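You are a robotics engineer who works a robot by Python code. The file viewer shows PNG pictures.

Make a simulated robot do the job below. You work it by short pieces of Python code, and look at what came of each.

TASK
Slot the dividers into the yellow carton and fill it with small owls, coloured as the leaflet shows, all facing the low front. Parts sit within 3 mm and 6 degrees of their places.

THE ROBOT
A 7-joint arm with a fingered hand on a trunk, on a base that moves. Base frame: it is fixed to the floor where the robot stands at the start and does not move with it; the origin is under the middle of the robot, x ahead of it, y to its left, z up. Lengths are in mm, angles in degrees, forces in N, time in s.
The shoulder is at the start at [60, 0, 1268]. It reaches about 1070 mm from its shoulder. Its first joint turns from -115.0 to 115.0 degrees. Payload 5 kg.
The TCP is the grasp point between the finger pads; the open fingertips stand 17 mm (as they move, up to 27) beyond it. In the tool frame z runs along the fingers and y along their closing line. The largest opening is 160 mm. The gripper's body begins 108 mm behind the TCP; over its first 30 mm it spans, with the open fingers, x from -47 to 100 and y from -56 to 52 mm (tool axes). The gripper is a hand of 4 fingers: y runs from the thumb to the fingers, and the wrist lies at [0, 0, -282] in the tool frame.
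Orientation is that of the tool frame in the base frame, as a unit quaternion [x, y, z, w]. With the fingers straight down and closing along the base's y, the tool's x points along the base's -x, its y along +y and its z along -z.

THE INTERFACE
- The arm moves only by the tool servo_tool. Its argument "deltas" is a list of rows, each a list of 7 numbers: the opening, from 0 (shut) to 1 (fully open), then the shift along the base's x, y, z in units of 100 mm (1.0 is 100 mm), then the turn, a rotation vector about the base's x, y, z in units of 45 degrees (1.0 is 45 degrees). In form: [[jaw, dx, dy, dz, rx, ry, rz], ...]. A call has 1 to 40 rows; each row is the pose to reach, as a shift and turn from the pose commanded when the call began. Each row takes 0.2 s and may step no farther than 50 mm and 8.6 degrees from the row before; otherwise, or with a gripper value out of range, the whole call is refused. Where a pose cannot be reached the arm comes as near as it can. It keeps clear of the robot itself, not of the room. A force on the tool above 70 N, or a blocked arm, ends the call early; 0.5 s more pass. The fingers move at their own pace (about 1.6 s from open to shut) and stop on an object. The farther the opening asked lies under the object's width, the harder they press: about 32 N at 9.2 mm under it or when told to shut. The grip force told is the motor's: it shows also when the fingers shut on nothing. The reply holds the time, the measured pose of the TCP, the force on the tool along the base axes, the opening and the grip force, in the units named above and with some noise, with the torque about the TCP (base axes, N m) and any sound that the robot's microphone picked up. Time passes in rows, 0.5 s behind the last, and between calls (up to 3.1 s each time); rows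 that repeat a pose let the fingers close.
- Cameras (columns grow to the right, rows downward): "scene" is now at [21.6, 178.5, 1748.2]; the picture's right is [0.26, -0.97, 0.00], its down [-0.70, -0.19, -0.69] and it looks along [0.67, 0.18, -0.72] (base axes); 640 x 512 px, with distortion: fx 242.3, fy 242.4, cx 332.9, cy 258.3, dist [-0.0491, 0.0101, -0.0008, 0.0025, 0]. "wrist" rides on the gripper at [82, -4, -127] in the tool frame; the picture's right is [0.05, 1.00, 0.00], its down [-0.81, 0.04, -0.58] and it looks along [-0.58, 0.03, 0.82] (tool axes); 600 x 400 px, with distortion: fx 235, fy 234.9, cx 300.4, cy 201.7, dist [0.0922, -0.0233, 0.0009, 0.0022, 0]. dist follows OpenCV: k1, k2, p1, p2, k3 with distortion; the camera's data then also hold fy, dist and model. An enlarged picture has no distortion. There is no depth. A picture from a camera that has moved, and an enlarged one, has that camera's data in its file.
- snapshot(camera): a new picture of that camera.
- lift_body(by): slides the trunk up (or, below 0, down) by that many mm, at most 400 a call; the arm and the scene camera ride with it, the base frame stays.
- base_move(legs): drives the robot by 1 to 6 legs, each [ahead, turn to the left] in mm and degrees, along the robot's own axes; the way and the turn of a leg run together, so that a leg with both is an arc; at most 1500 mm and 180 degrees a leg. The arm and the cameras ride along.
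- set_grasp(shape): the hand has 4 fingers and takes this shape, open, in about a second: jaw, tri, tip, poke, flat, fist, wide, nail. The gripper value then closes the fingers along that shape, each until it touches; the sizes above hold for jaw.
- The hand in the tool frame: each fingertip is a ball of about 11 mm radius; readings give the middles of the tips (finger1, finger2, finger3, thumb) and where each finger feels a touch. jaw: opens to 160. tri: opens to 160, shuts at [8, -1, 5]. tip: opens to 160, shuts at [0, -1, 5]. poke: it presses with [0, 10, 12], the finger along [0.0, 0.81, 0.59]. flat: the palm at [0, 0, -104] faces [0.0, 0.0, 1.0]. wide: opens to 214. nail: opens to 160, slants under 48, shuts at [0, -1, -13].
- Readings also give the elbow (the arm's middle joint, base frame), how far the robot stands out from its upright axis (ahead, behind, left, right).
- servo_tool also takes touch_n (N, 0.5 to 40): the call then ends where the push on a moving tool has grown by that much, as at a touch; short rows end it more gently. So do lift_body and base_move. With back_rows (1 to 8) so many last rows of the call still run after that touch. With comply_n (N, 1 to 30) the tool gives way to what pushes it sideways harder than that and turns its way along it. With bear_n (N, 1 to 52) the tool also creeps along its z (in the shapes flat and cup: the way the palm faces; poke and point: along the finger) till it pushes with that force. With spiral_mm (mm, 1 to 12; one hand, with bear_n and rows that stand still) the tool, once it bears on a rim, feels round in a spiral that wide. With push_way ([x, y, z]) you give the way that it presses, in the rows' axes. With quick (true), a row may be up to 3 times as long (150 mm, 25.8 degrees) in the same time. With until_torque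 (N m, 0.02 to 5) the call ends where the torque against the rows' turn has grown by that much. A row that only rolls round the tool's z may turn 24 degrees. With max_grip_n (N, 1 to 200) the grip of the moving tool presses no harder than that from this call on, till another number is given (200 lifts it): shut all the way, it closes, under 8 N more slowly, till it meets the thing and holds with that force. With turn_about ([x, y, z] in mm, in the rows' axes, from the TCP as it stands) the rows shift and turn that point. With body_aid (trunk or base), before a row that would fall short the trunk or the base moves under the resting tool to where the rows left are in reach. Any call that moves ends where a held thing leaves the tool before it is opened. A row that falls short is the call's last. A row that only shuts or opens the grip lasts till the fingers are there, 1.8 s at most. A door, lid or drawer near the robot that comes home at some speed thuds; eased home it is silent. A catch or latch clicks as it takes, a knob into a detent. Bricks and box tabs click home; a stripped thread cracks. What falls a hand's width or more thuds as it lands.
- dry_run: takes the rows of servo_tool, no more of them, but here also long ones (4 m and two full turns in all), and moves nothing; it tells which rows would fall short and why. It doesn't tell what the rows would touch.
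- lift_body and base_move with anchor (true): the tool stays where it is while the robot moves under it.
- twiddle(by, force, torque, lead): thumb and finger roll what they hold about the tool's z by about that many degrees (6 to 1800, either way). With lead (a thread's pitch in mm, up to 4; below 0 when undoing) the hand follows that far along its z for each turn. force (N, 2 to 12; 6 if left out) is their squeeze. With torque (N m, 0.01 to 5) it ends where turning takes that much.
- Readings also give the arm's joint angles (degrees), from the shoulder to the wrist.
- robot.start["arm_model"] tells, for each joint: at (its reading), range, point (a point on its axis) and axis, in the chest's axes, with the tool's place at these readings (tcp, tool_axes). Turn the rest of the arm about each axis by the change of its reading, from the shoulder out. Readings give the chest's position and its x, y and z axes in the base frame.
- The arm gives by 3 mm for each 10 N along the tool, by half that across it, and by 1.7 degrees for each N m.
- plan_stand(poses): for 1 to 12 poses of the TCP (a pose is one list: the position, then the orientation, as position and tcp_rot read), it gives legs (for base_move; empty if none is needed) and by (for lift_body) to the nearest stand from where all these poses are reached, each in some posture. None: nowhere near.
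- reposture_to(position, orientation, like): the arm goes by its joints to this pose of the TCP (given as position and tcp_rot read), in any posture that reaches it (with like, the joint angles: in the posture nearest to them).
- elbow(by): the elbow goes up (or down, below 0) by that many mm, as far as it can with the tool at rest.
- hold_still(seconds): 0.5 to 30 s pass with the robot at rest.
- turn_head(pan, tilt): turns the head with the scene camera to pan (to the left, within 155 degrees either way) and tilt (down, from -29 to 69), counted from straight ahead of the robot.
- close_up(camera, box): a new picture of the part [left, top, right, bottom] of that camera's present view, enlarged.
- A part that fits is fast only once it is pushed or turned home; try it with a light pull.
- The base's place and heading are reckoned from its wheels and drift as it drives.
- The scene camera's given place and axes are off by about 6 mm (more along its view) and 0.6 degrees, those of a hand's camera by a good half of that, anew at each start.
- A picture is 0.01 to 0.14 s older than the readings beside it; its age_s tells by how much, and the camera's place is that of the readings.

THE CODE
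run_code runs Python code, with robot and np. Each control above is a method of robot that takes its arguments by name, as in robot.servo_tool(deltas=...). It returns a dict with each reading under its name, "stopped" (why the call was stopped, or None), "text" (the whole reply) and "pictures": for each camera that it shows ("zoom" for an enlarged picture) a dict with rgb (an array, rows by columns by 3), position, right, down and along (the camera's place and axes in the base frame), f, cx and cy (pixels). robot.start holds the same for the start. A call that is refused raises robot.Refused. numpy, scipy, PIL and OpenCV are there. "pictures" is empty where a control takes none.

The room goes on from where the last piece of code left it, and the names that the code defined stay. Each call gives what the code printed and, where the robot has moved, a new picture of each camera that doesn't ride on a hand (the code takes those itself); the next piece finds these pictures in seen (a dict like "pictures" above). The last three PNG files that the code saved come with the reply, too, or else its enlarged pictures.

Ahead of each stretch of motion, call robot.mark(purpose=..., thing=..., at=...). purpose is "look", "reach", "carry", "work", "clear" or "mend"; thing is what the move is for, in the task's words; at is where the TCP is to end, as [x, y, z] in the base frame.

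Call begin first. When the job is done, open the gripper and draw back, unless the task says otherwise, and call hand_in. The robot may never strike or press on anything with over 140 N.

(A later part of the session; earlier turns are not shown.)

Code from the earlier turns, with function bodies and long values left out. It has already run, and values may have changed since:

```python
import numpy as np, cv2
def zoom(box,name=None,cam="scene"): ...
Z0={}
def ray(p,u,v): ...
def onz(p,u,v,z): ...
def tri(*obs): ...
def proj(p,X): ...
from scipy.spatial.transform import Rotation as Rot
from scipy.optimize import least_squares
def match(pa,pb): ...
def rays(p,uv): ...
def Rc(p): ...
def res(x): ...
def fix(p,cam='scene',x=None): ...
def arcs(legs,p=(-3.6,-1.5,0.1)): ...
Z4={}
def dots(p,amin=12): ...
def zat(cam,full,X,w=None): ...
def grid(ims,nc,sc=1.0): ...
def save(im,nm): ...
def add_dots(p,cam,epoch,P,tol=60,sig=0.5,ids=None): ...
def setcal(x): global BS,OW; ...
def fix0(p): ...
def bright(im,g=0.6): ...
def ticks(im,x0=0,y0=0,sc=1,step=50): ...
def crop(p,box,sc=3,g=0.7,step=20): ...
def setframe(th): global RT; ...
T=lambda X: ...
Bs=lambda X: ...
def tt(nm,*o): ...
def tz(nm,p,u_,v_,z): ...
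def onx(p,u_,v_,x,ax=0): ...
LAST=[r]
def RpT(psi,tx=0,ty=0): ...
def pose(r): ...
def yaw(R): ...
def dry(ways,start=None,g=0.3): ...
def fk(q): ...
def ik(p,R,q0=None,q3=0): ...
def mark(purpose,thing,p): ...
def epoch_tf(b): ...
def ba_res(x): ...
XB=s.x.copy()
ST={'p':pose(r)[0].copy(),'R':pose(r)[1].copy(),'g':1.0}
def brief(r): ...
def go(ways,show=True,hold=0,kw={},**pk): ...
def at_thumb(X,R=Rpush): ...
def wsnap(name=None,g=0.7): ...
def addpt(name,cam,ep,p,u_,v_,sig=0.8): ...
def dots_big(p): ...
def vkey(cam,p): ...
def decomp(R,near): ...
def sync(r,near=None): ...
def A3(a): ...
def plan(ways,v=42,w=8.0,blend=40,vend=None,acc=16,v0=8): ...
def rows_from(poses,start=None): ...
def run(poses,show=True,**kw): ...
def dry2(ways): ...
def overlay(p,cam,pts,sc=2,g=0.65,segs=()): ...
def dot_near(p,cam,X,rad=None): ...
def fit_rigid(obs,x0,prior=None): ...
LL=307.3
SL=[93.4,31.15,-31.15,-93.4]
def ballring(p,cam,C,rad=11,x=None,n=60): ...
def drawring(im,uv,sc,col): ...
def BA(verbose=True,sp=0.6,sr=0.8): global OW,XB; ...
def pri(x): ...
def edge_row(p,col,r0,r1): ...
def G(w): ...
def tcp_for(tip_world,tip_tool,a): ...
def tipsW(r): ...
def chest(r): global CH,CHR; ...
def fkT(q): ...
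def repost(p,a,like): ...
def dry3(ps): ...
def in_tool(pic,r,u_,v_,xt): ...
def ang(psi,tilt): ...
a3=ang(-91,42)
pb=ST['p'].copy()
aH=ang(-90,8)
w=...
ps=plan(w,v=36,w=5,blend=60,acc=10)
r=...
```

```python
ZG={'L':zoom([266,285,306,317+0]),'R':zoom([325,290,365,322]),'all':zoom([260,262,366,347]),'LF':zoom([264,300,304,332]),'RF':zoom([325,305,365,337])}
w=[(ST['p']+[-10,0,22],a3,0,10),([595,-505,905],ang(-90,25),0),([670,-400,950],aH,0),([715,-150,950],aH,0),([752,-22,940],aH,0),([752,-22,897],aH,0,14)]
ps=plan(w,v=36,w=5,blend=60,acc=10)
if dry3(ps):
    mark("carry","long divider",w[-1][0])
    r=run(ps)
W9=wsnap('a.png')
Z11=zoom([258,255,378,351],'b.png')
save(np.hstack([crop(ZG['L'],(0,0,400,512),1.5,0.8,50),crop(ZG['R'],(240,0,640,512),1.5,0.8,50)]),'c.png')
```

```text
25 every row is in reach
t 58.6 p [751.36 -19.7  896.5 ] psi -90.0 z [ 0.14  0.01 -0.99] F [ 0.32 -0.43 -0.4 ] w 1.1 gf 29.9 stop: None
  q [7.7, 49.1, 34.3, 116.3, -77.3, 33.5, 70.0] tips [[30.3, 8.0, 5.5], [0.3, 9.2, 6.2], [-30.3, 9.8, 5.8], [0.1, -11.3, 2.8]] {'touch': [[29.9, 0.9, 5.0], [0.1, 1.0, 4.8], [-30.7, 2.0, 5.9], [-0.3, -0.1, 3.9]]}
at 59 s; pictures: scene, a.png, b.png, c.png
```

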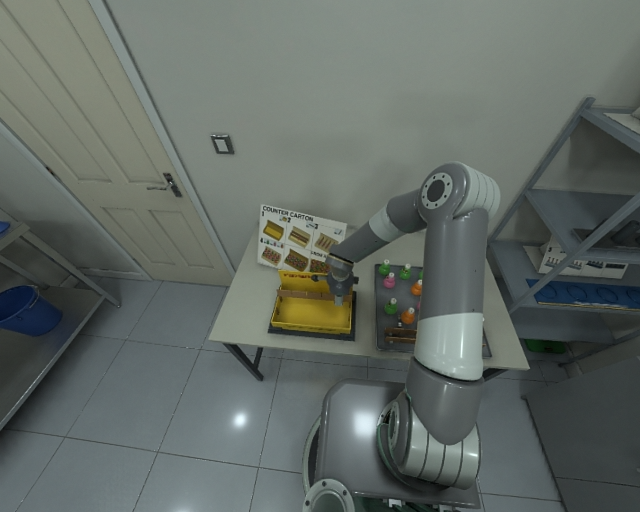

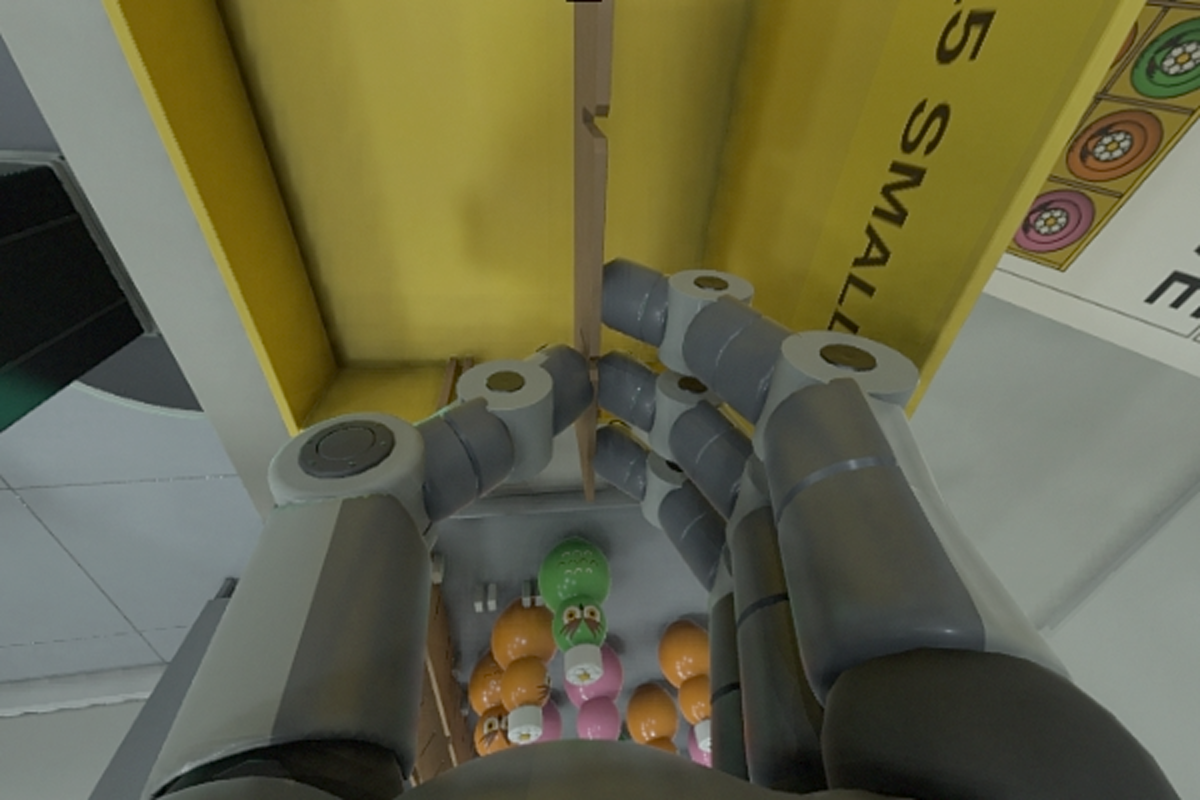

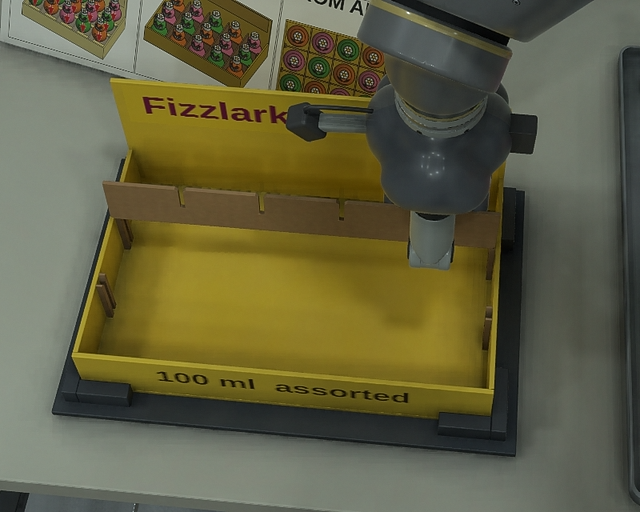

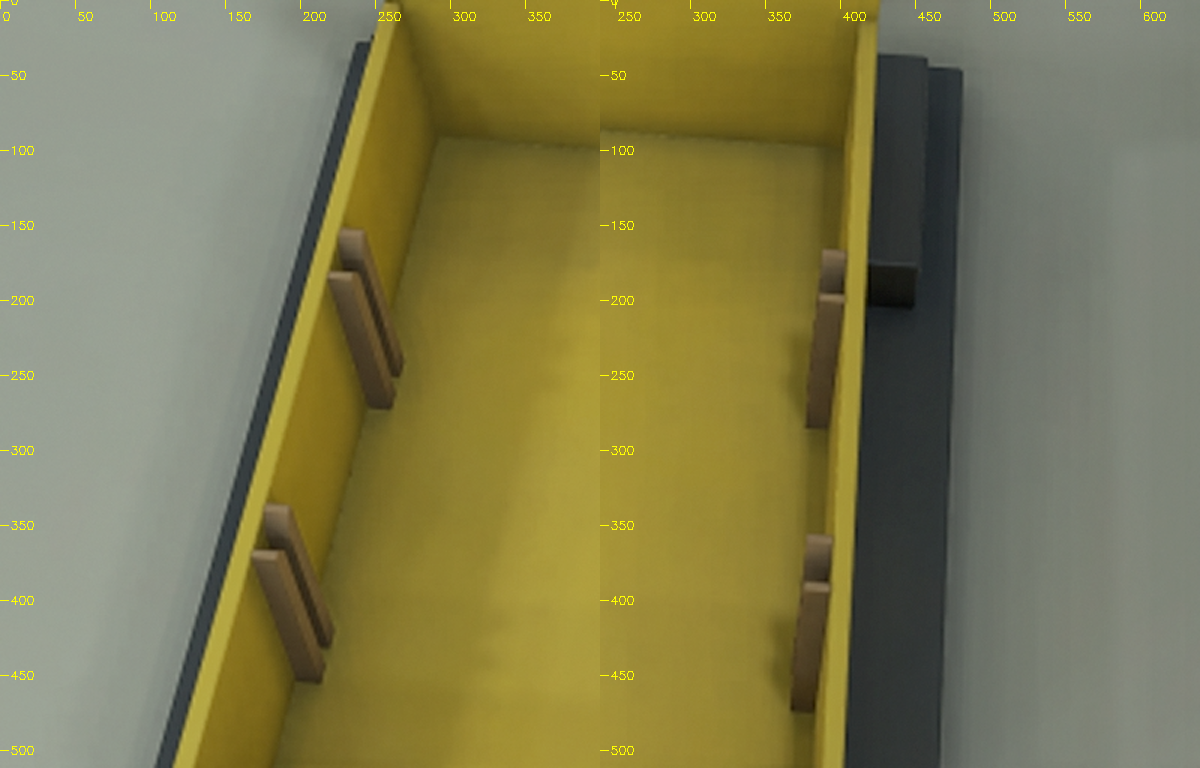

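```python
from scipy.ndimage import map_coordinates
def fixe(p,cam,ep=2):
    q=fix(p,cam)
    if ep!=2:
        Rb,tb=epoch_tf(XB[12:15] if ep==0 else XB[46:49]);q['position']=Rb@q['position']+tb
        for k in('right','down','along'): q[k]=Rb@q[k]
    return q
def edge_pts(q,a,b,search=5,n=14,thr=3,trim=0.06):
    im=q['rgb'].astype(np.float32);H,W=im.shape[:2];out=[]
    ts=np.linspace(trim,1-trim,200);X=Bs(np.outer(1-ts,a)+np.outer(ts,b));ok=((X-q['position'])@q['along'])>20
    uv=proj(q,X);ok&=(uv[:,0]>search+4)&(uv[:,0]<W-search-5)&(uv[:,1]>search+4)&(uv[:,1]<H-search-5)
    idx=np.where(ok[:-1])[0]
    if len(idx)<2: return out
    for i in idx[np.unique(np.linspace(0,len(idx)-1,n).astype(int))]:
        d=uv[i+1]-uv[i];d/=np.linalg.norm(d);nr=np.array([-d[1],d[0]])
        s_=np.arange(-search-1,search+1.01,0.25);pr=0
        for k in range(-3,4):
            P=uv[i]+np.outer(s_,nr)+k*d
            pr=pr+np.stack([map_coordinates(im[...,c],[P[:,1],P[:,0]],order=1) for c in range(3)],1)/7
        g=np.linalg.norm(pr[6:]-pr[:-6],axis=1)/1.5;sc=s_[3:-3];k=int(g.argmax())
        if g[k]<thr or k==0 or k==len(g)-1: continue
        lo,hi=max(0,k-5),k+6;wg=np.clip(g[lo:hi]-0.6*g[k],0,None)
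        out.append(uv[i]+nr*(sc[lo:hi]@wg/wg.sum()))
    return out
def line_res(q,a,b,pts):
    if len(pts)==0: return np.zeros(0)
    d=rays(q,pts)@np.array([q['right'],q['down'],q['along']]);n_=np.cross(Bs(a)-q['position'],Bs(b)-q['position']);n_/=np.linalg.norm(n_)
    return d@n_*q['f']
def fit_edges(model,x0,views,searches=(8,4,2.5),prior=None,xs=None,show=True):
    x=np.array(x0,float)
    for se in searches:
        S_=model(x);E=[(q,k,edge_pts(q,*S_[k],search=se*sm),wt) for q,keys,wt,sm in views for k in keys]
        def f(x):
            S_=model(x);return np.concatenate([line_res(q,*S_[k],pts)*wt for q,k,pts,wt in E]+([prior(x)] if prior else []))
        s=least_squares(f,x,loss='cauchy',f_scale=0.7,x_scale=xs if xs is not None else 1.0);x=s.x
    if show:
        S_=model(x);print([(k,len(pts),round(float(np.median(line_res(q,*S_[k],pts))),1)) for q,k,pts,wt in E if len(pts)])
    return x
def draw(q,segs,sc=2,g=0.7,box=None):
    im=cv2.resize(bright(q['rgb'],g),None,fx=sc,fy=sc,interpolation=cv2.INTER_CUBIC)
    for a,b in segs:
        X=Bs(np.linspace(a,b,16));X=X[(X-q['position'])@q['along']>20]
        if len(X)>1:
            uv=proj(q,X)
            if abs(uv).max()<30000: drawring(im,uv,sc,(0,255,255))
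    im=ticks(im,0,0,sc,50)
    return im if box is None else im[int(box[1]*sc):int(box[3]*sc),int(box[0]*sc):int(box[2]*sc)]
def cart_tf(c): 
    R=Rot.from_euler('z',c[2],degrees=True).as_matrix();return lambda *X: np.array([c[0],c[1],0])+R@np.array(X,float)
def cart(c):
    # c: cx,cy,yaw,inner depth,inner length,wall,z wall top,z header top,z floor
    f=cart_tf(c);d,l,t,zs,zh,zf=c[3]/2,c[4]/2,c[5],c[6],c[7],c[8]
    return dict(Fo=(f(-d-t,l,zs),f(-d-t,-l,zs)),Fi=(f(-d,l,zs),f(-d,-l,zs)),Lo=(f(-d,l+t,zs),f(d,l+t,zs)),Li=(f(-d,l,zs),f(d,l,zs)),Ro=(f(-d,-l-t,zs),f(d,-l-t,zs)),Ri=(f(-d,-l,zs),f(d,-l,zs)),
      Hb=(f(d+t,l,zh),f(d+t,-l,zh)),Hf=(f(d,l,zh),f(d,-l,zh)),HLf=(f(d,l+t,zs),f(d,l+t,zh)),HLb=(f(d+t,l+t,zs),f(d+t,l+t,zh)),HRf=(f(d,-l-t,zs),f(d,-l-t,zh)),HRb=(f(d+t,-l-t,zs),f(d+t,-l-t,zh)),
      Bf=(f(d,l,zf),f(d,-l,zf)),Lf=(f(-d+20,l,zf),f(d,l,zf)),Ff=(f(-d,l,zf),f(-d,-l,zf)),Rf=(f(-d,-l,zf),f(d,-l,zf)))
c0=np.array([727,84,0.3,184,309.5,3,842,934,790])
ZW9={'c':zoom([100,120,280,240],None,'wrist'),'h':zoom([420,90,570,190],None,'wrist'),'f':zoom([40,0,190,100],None,'wrist')}
qa=fixe(ZG['all'],'scene');qc=fixe(ZW9['c'],'wrist');qh=fixe(ZW9['h'],'wrist')
save(draw(qa,cart(c0).values()),'a.png');save(draw(fixe(W9,'wrist'),cart(c0).values()),'b.png')
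```

```text
at 59 s; pictures: a.png, b.png
```

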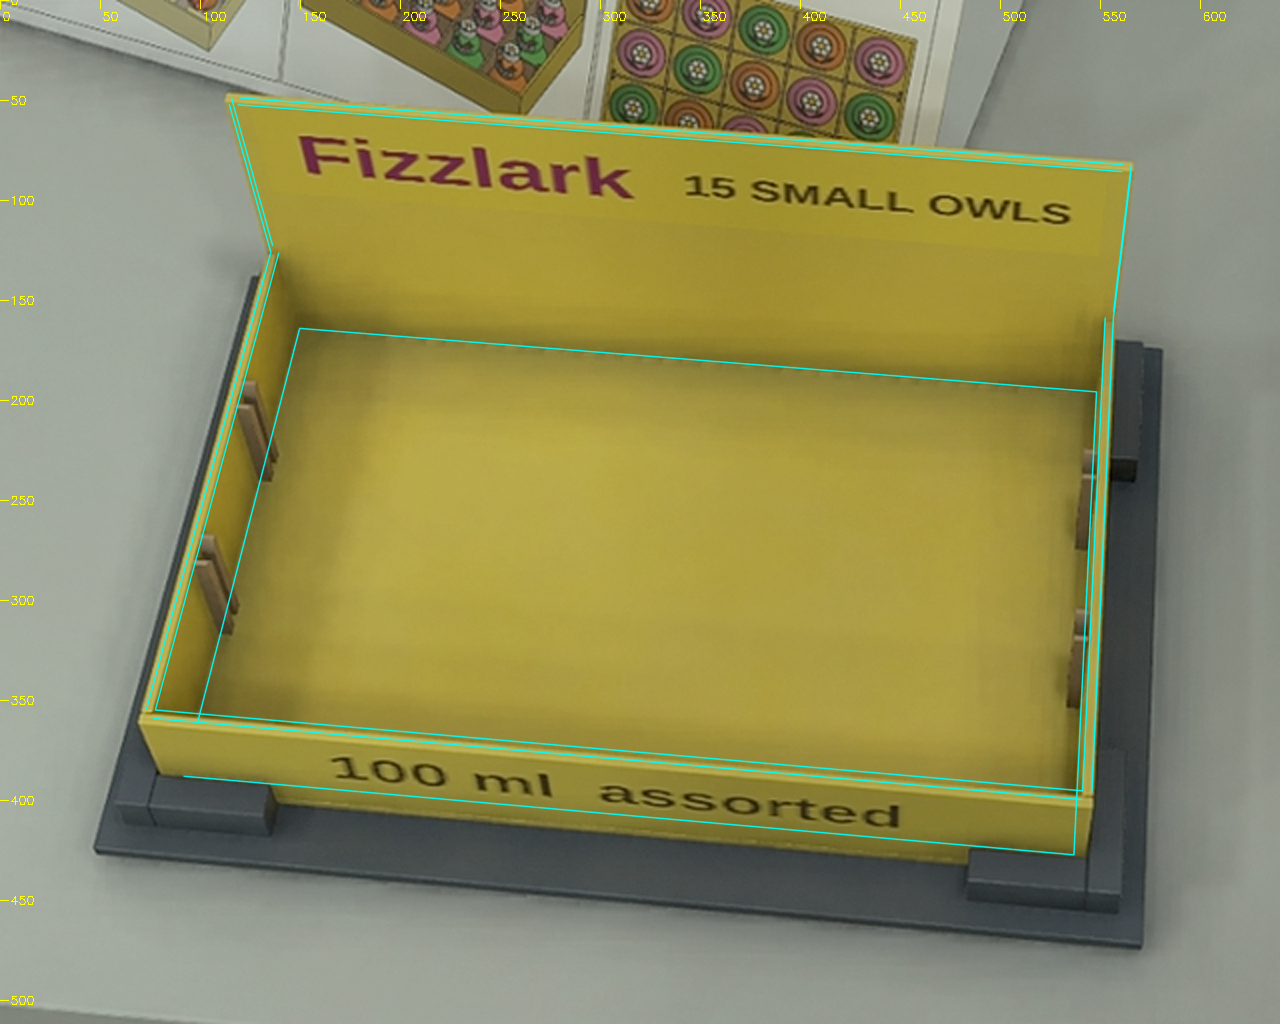

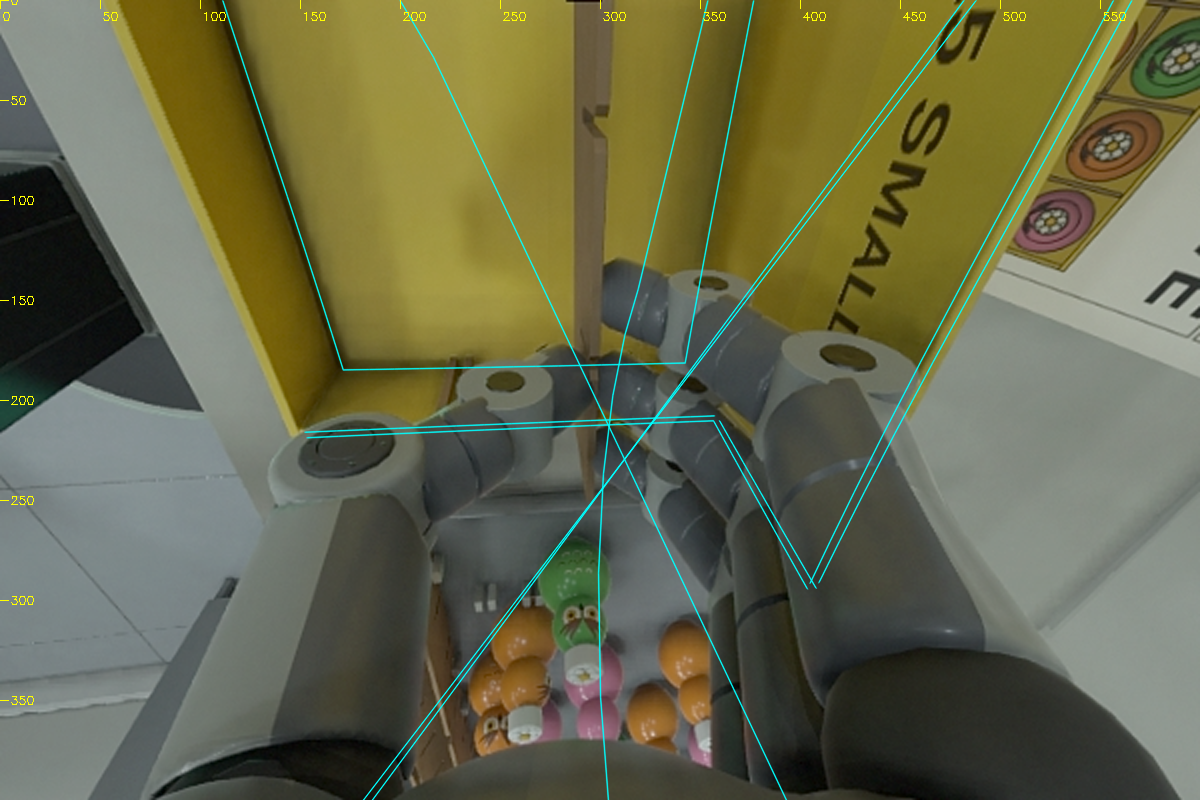

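```python
qf=fixe(ZW9['f'],'wrist');q4=fixe(Z4['carton'],'scene',1);q0=fixe(Z0['carton'],'scene',0)
c1=np.array([727,85,0.3,185,309.5,4,843,936,791.5])
pr=lambda x:np.r_[(x[5]-4)/0.3,(x[8]-791.5)/3,(x-c1)/30]
def fit_pts(model_pts,x0,obs,prior):
    def f(x):
        P=model_pts(x);return np.r_[np.concatenate([(proj(q,Bs(P[k]))[0]-uv)*w for q,k,uv,w in obs]),prior(x)]
    s=least_squares(f,x0);print(s.fun[:2*len(obs)].round(1));return s.x
def cartp(c):
    f=cart_tf(c);d,l,t,zs,zh,zf=c[3]/2,c[4]/2,c[5],c[6],c[7],c[8]
    return dict(FLo=f(-d-t,l+t,zs),FRo=f(-d-t,-l-t,zs),HLb=f(d+t,l+t,zh),HRb=f(d+t,-l-t,zh),FRf=f(-d,-l,zf),FRi=f(-d,-l,zs),BLf=f(d,l,zf),BRf=f(d,-l,zf))
save(np.vstack([crop(ZW9['c'],(0,0,600,400),1.6,0.8,50),crop(ZW9['h'],(0,0,600,400),1.6,0.8,50)]),'a.png')
x=fit_edges(cart,c1,[(qa,['Lo','Ro','Hb','HLb','HRf'],1,0.8),(qf,['Fo'],1,3),(qh,['Hb'],1,3),(q0,['Ro','Hb','HLb'],0.5,0.8)],prior=pr);print(x)
save(draw(qa,cart(x).values()),'b.png');save(np.vstack([draw(qc,cart(x).values(),1.6),draw(qh,cart(x).values(),1.6)]),'c.png')
```

```text
[('Lo', 14, 0.1), ('Ro', 14, -0.1), ('Hb', 14, -0.3), ('HLb', 14, -0.2), ('HRf', 14, -0.1), ('Fo', 14, -0.0), ('Hb', 14, 0.0), ('Ro', 14, 0.4), ('Hb', 14, -0.0), ('HLb', 14, 0.5)]
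[726.35  84.67   0.28 181.16 310.48   3.99 839.97 937.32 791.5 ]
at 59 s; pictures: a.png, b.png, c.png
```

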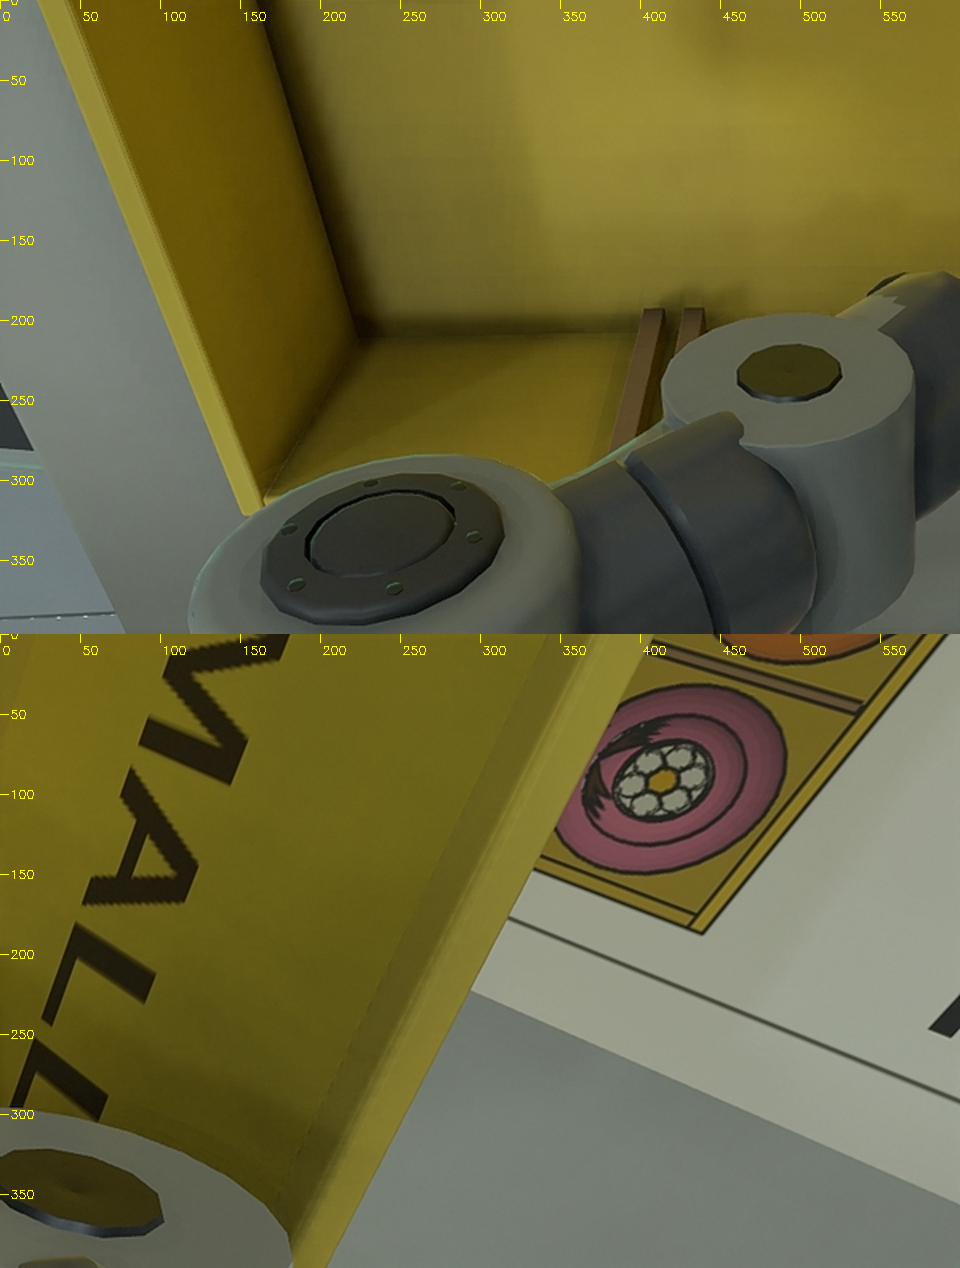

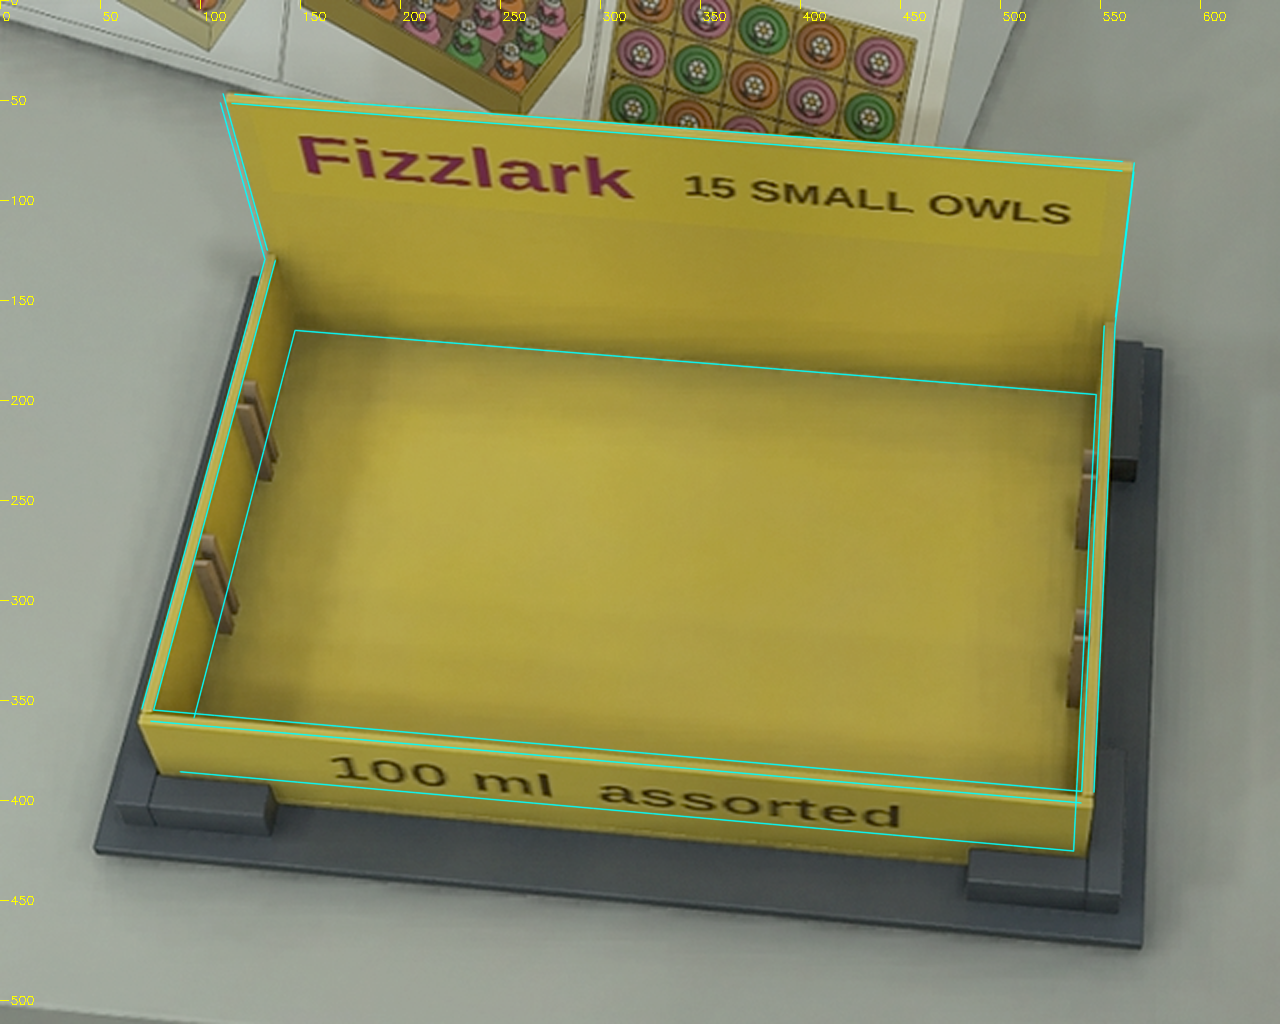

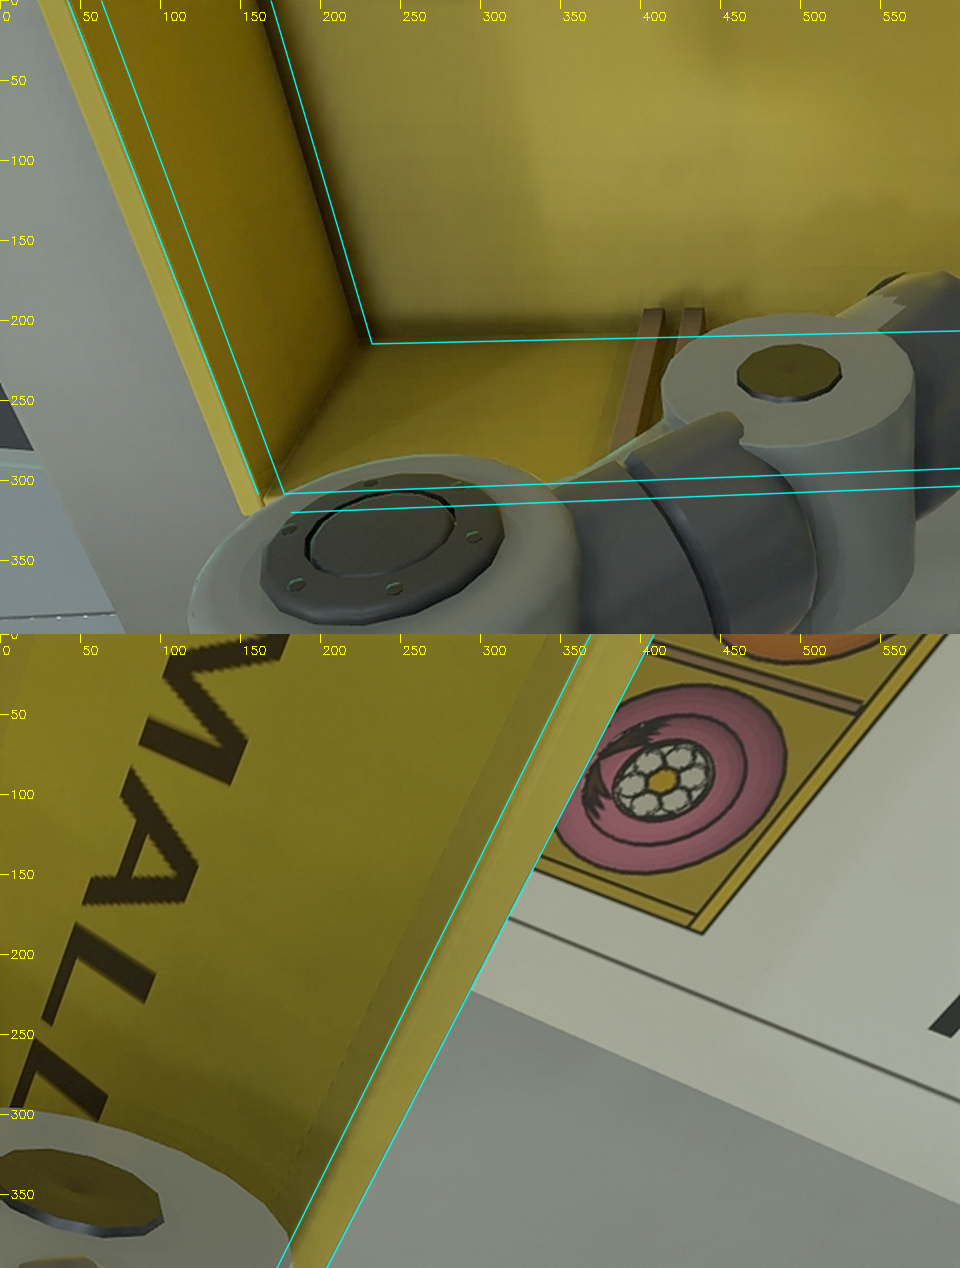

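```python
qL=fixe(ZG['L'],'scene');qR=fixe(ZG['R'],'scene')
def cartp(c):
    f=cart_tf(c);d,l,t,zs,zh,zf=c[3]/2,c[4]/2,c[5],c[6],c[7],c[8];gap,rib,pro,zg=c[9:13]
    P=dict(FLo=f(-d-t,l+t,zs),FRo=f(-d-t,-l-t,zs),HLb=f(d+t,l+t,zh),HRb=f(d+t,-l-t,zh),FRf=f(-d,-l,zf),BLf=f(d,l,zf),BRf=f(d,-l,zf))
    for sn,sy in (('L',1),('R',-1)):
        for gn,gx in (('F',-31.15),('B',31.15)):
            y=sy*(l-pro)
            for k,dx in enumerate([-gap/2-rib,-gap/2,gap/2,gap/2+rib]):
                P[f'{gn}{sn}b{k}']=f(gx+dx,y,zf);P[f'{gn}{sn}t{k}']=f(gx+dx,y,zg)
    return P
c1=np.array([726,85,0.3,184,310.5,3.5,842,936,790,4,3.5,5,840])
obs=[(qc,'FRb0',(402.5,193),.7),(qc,'FRb1',(415.5,192.5),.7),(qc,'FRb2',(426.5,192),.7),(qc,'FRb3',(440,192),.7),(qc,'FRf',(224,210),.5),(qc,'FRo',(153,323),.5),
(qL,'BLb0',(262,272.5),.5),(qL,'FLb0',(214,456),.5),(qL,'BLt0',(235,182),.5),(qL,'FLt0',(185,367),.5),(qL,'BLt3',(243,154),.5),(qL,'FLt3',(193,338),.5),(qL,'BLf',(293,92),.3),
(qR,'BRb0',(377,285),.5),(qR,'FRb0',(367,474),.5),(qR,'BRt0',(386,196),.5),(qR,'FRt0',(376,388),.5),(qR,'BRt3',(388,167),.5),(qR,'FRt3',(377,357),.5),
(qa,'FLo',(69.5,360),1),(qa,'FRo',(546.5,399.5),1),(qa,'HLb',(113,46.5),1),(qa,'HRb',(566.5,81),1)]
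def pr(x):
    S_=cart(x)
    return np.r_[(x-c1)/np.array([30,30,3,2,3,.7,5,5,5,1,1,1,5]),line_res(qh,*S_['Hb'],[(408,0),(205,395)])*.4,line_res(qc,*S_['Fo'],[(25,0)])*.5,line_res(qc,*S_['Ff'],[(161,0)])*.3]
CC=fit_pts(cartp,c1,obs,pr);print(CC)
P=cartp(CC)
for k in('BL','BR','FL','FR'): print(k,(P[k+'t1']+P[k+'t2'])/2)
Z12={'L':zoom([268,280,308,312]),'R':zoom([322,283,362,315])}
ZW9['e']=zoom([245,150,365,260],None,'wrist');ZW9['s']=zoom([245,20,345,87],None,'wrist')
save(np.hstack([crop(Z12['L'],(0,0,400,512),1.5,0.8,50),crop(Z12['R'],(200,0,600,512),1.5,0.8,50)]),'a.png')
save(np.vstack([crop(ZW9['e'],(0,0,ZW9['e']['rgb'].shape[1],400),1.6,0.6,50),crop(ZW9['s'],(0,0,600,400),1.6,0.6,50)]),'b.png')
```

```text
[ 1.6  0.   0.1  0.3  0.4  0.5 -1.5  0.3  1.   0.5  0.4  1.1  0.3  0.5  0.8 -0.4 -0.4  0.5 -0.4  0.9 -0.4 -0.4 -0.1 -0.8 -0.2  0.4 -0.6  0.3 -0.7 -0.3  0.
  0.6 -0.2  0.6 -0.2 -0.3  0.2 -0.5  0.1 -0.7 -1.5  2.3  0.3 -0.4 -0.7 -0.1]
[725.63  84.3    0.18 184.17 310.03   3.12 842.98 937.47 789.27   3.61   3.42   5.37 843.44]
BL [756.31 234.05 843.44]
BR [757.26 -65.25 843.44]
FL [694.01 233.85 843.44]
FR [694.96 -65.45 843.44]
at 59 s; pictures: a.png, b.png
```

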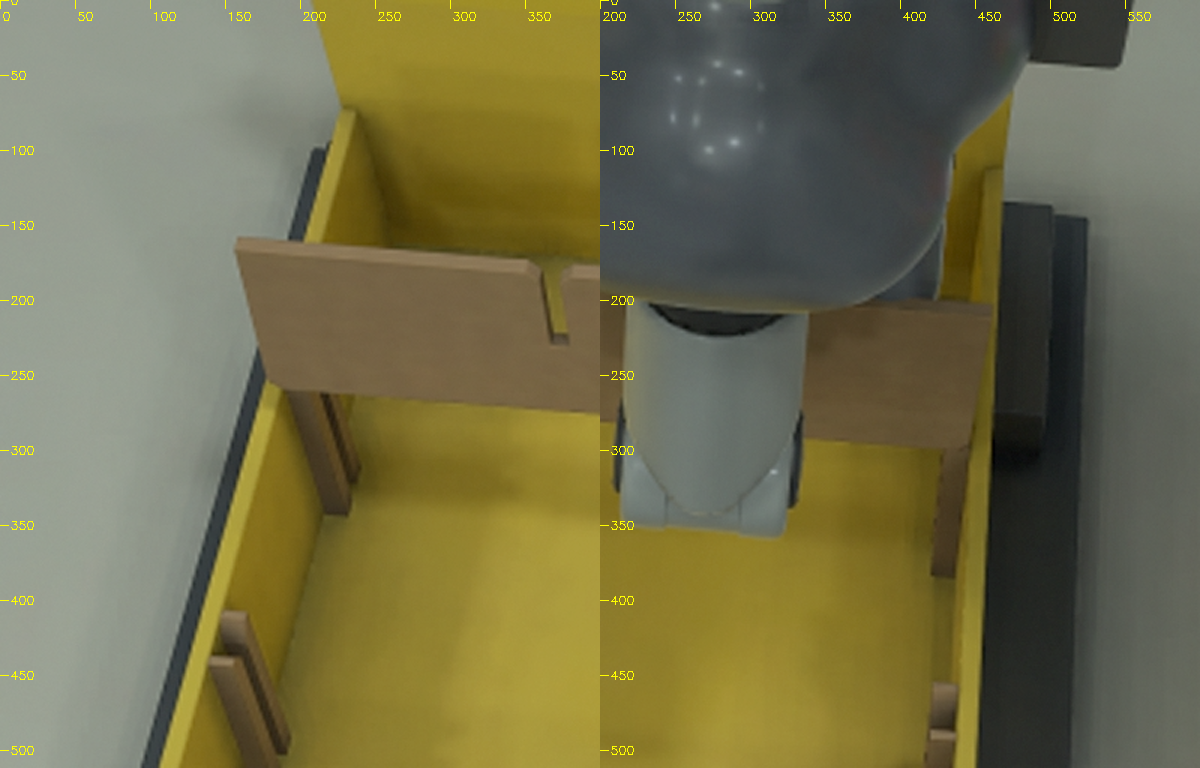

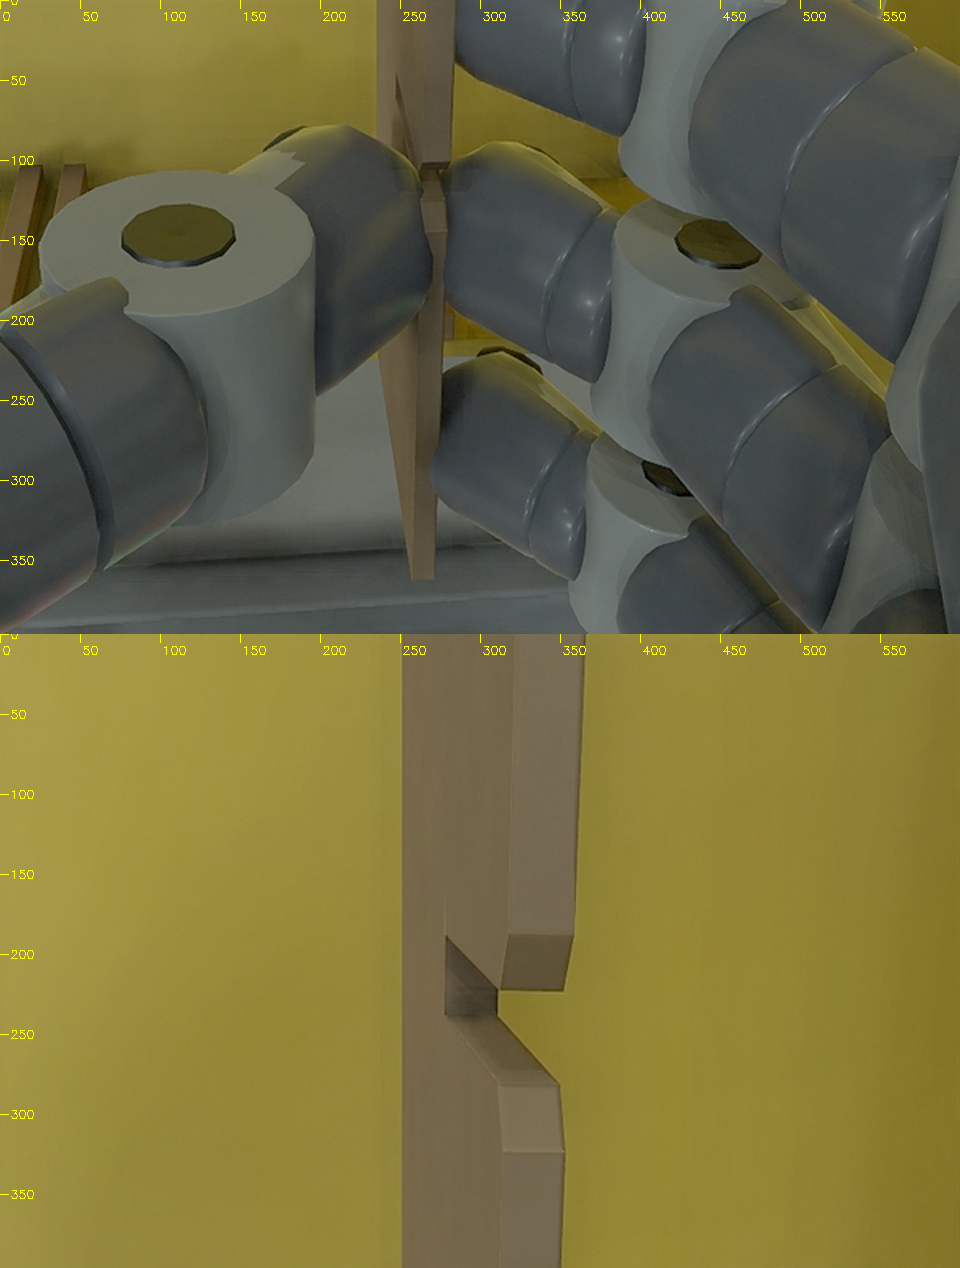

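```python
def fit_plate(obs,x0,lines=(),prior=None):
    def f(x):
        R=Rot.from_rotvec(x[3:]).as_matrix();o=[]
        for q,X,uv,w in obs: o+=list((proj(q,Bs(x[:3]+R@np.array(X,float)))[0]-uv)*w)
        for q,a,b,pts,w in lines: o+=list(line_res(q,x[:3]+R@np.array(a,float),x[:3]+R@np.array(b,float),pts)*w)
        return np.r_[o,prior(x) if prior else []]
    s=least_squares(f,x0,x_scale=[1,1,1,.01,.01,.01]);print('res',s.fun.round(1));print('origin',s.x[:3],'rot deg',np.degrees(s.x[3:]))
    return s.x[:3],Rot.from_rotvec(s.x[3:]).as_matrix()
qs=fixe(ZW9['s'],'wrist');qe=fixe(ZW9['e'],'wrist');ql=fixe(Z12['L'],'scene');qr=fixe(Z12['R'],'scene')
ow=[(qs,(-1.5,SL[2]+4.4,48),(317.5,188),.5),(qs,(1.5,SL[2]+4.4,48),(358,189),.5),(qs,(-1.5,SL[2]-4.4,48),(313,323),.5),(qs,(1.5,SL[2]-4.4,48),(353,323.5),.5),(qs,(-1.5,SL[2]+1.9,23.7),(278,188.5),.5),(qs,(-1.5,SL[2]-1.9,23.7),(278,238),.5),(qe,(-1.5,-LL/2,48),(257,362),.7),(qe,(1.5,-LL/2,48),(271,362),.7)]
os_=[(ql,(1.5,LL/2,48),(159,158),.5),(ql,(-1.5,LL/2,48),(157,167),.5),(ql,(-1.5,SL[0],23.7),(373,229.5),.5),(ql,(-1.5,LL/2-2.5,0),(187,259.5),.5),(qr,(-1.5,-LL/2,48),(461,213),.4),(qr,(-1.5,-LL/2+2.5,0),(441,299),.4)]
ln=[(qs,(-1.5,-100,0),(-1.5,0,0),[(251,0),(251,395)],.5)]
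x0=np.array([752,83,851,0,0,0.])
fit_plate(ow,x0,ln);fit_plate(os_,x0)
PO,PR=fit_plate(ow+os_,x0,ln)
for X in [(0,LL/2,0),(0,-LL/2,0),(0,LL/2,48),(0,-LL/2,48)]: print(X,PO+PR@X)
print('tips in plate frame',(tipsW(LAST[0])-PO)@PR)
```

```text
res [-0.3 -0.4  0.1 -0.4  0.3  0.3 -0.1  0.3  0.1 -0.1 -0.2  0.5 -0.   0.3  0.  -0.5 -0.1  0.1]
origin [747.83  85.2  852.1 ] rot deg [2.21 0.64 1.58]
res [-0.3  0.1 -0.5 -0.1  0.4  0.4  0.5 -0.4  0.6 -0.5 -0.7  0.4]
origin [745.13  83.19 854.39] rot deg [1.36 1.47 1.16]
res [ 0.  -0.4  0.2 -0.3  0.5 -0.3 -0.1 -0.2  0.1  1.4 -0.2  1.8 -0.5  0.1 -0.5 -0.8 -0.7  0.5 -0.9  0.4 -0.3  0.2 -0.2 -1.  -1.5 -0.7 -3.  -0.7 -0.   0.4]
origin [747.99  84.69 850.42] rot deg [1.68 0.81 1.43]
(0, 153.65, 0) [744.19 238.22 854.97]
(0, -153.65, 0) [751.79 -68.85 845.88]
(0, 153.65, 48) [744.89 236.82 902.94]
(0, -153.65, 48) [752.49 -70.25 893.86]
tips in plate frame [[   9.59  -73.06   44.26]
 [  10.14 -103.08   44.42]
 [   9.92 -133.67   45.59]
 [ -10.63 -102.77   44.66]]
at 59 s; pictures: none, as the robot has not moved
```

```python
def held(PO,PR,r=None):
    p,R=pose(r or LAST[0]);return R.T@(PO-p),R.T@PR
def hand_for(H,O,Rw,near):
    R=Rw@H[1].T;return np.array(O,float)-R@H[0],decomp(R,near)
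Rz=lambda a:Rot.from_euler('z',a,degrees=True).as_matrix()
H=held(PO,PR);sync(LAST[0])
cf=cart_tf(CC)
pt,at=hand_for(H,cf(31.15,0,848.5),Rz(CC[2]),-90);print(pt,at)
mark("carry","long divider",pt)
r=go([(pt,at,0)],v=4,w=0.8,vend=2,v0=2)
Z13={'L':zoom([268,280,308,312]),'R':zoom([322,283,362,315])};ZW10={'e':zoom([245,150,365,260],None,'wrist'),'s':zoom([245,20,345,87],None,'wrist')}
def plate_segs(O,R,L=LL):
    c=lambda *X:O+R@np.array(X,float)
    return [(c(-1.5,L/2,48),c(-1.5,-L/2,48)),(c(1.5,L/2,48),c(1.5,-L/2,48)),(c(-1.5,L/2,0),c(-1.5,-L/2,0)),(c(-1.5,L/2,0),c(-1.5,L/2,48)),(c(-1.5,-L/2,0),c(-1.5,-L/2,48))]
def guide_segs(g,s):
    return [(P[f'{g}{s}t{k}'],P[f'{g}{s}b{k}']) for k in range(4)]
p,R=pose(r);O_=p+R@H[0];R_=R@H[1];print(O_,np.degrees(Rot.from_matrix(R_).as_rotvec()))
sg=plate_segs(O_,R_)
save(np.hstack([draw(fixe(Z13['L'],'scene'),sg,1.5,box=(0,0,400,512)),draw(fixe(Z13['R'],'scene'),sg,1.5,box=(200,0,600,512))]),'a.png')
save(np.vstack([draw(fixe(ZW10['e'],'wrist'),guide_segs('B','R')+guide_segs('F','R'),1.6,0.6),draw(fixe(ZW10['s'],'wrist'),sg,1.6,0.6)]),'b.png')
```

```text
[757.22 -18.63 897.65] [-91.13  -1.46  -8.74]
t 59.6 p [755.71 -19.06 898.  ] psi -91.0 z [ 0.15 -0.03 -0.99] F [-0.24  0.38  0.1 ] w 1.2 gf 30.2 stop: None
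  q [5.2, 48.8, 33.0, 115.3, -78.0, 35.5, 71.8] tips [[29.9, 8.5, 5.7], [0.3, 9.2, 6.2], [-30.3, 9.5, 5.5], [0.1, -11.3, 2.8]] {'touch': [[30.3, 1.1, 4.8], [0.5, 1.3, 5.3], [-30.3, 2.1, 4.2], [-0.2, -2.0, 4.0]]}
[755.37  83.62 848.13] [-0.4  -0.01  0.14]
at 60 s; pictures: scene, a.png, b.png
```

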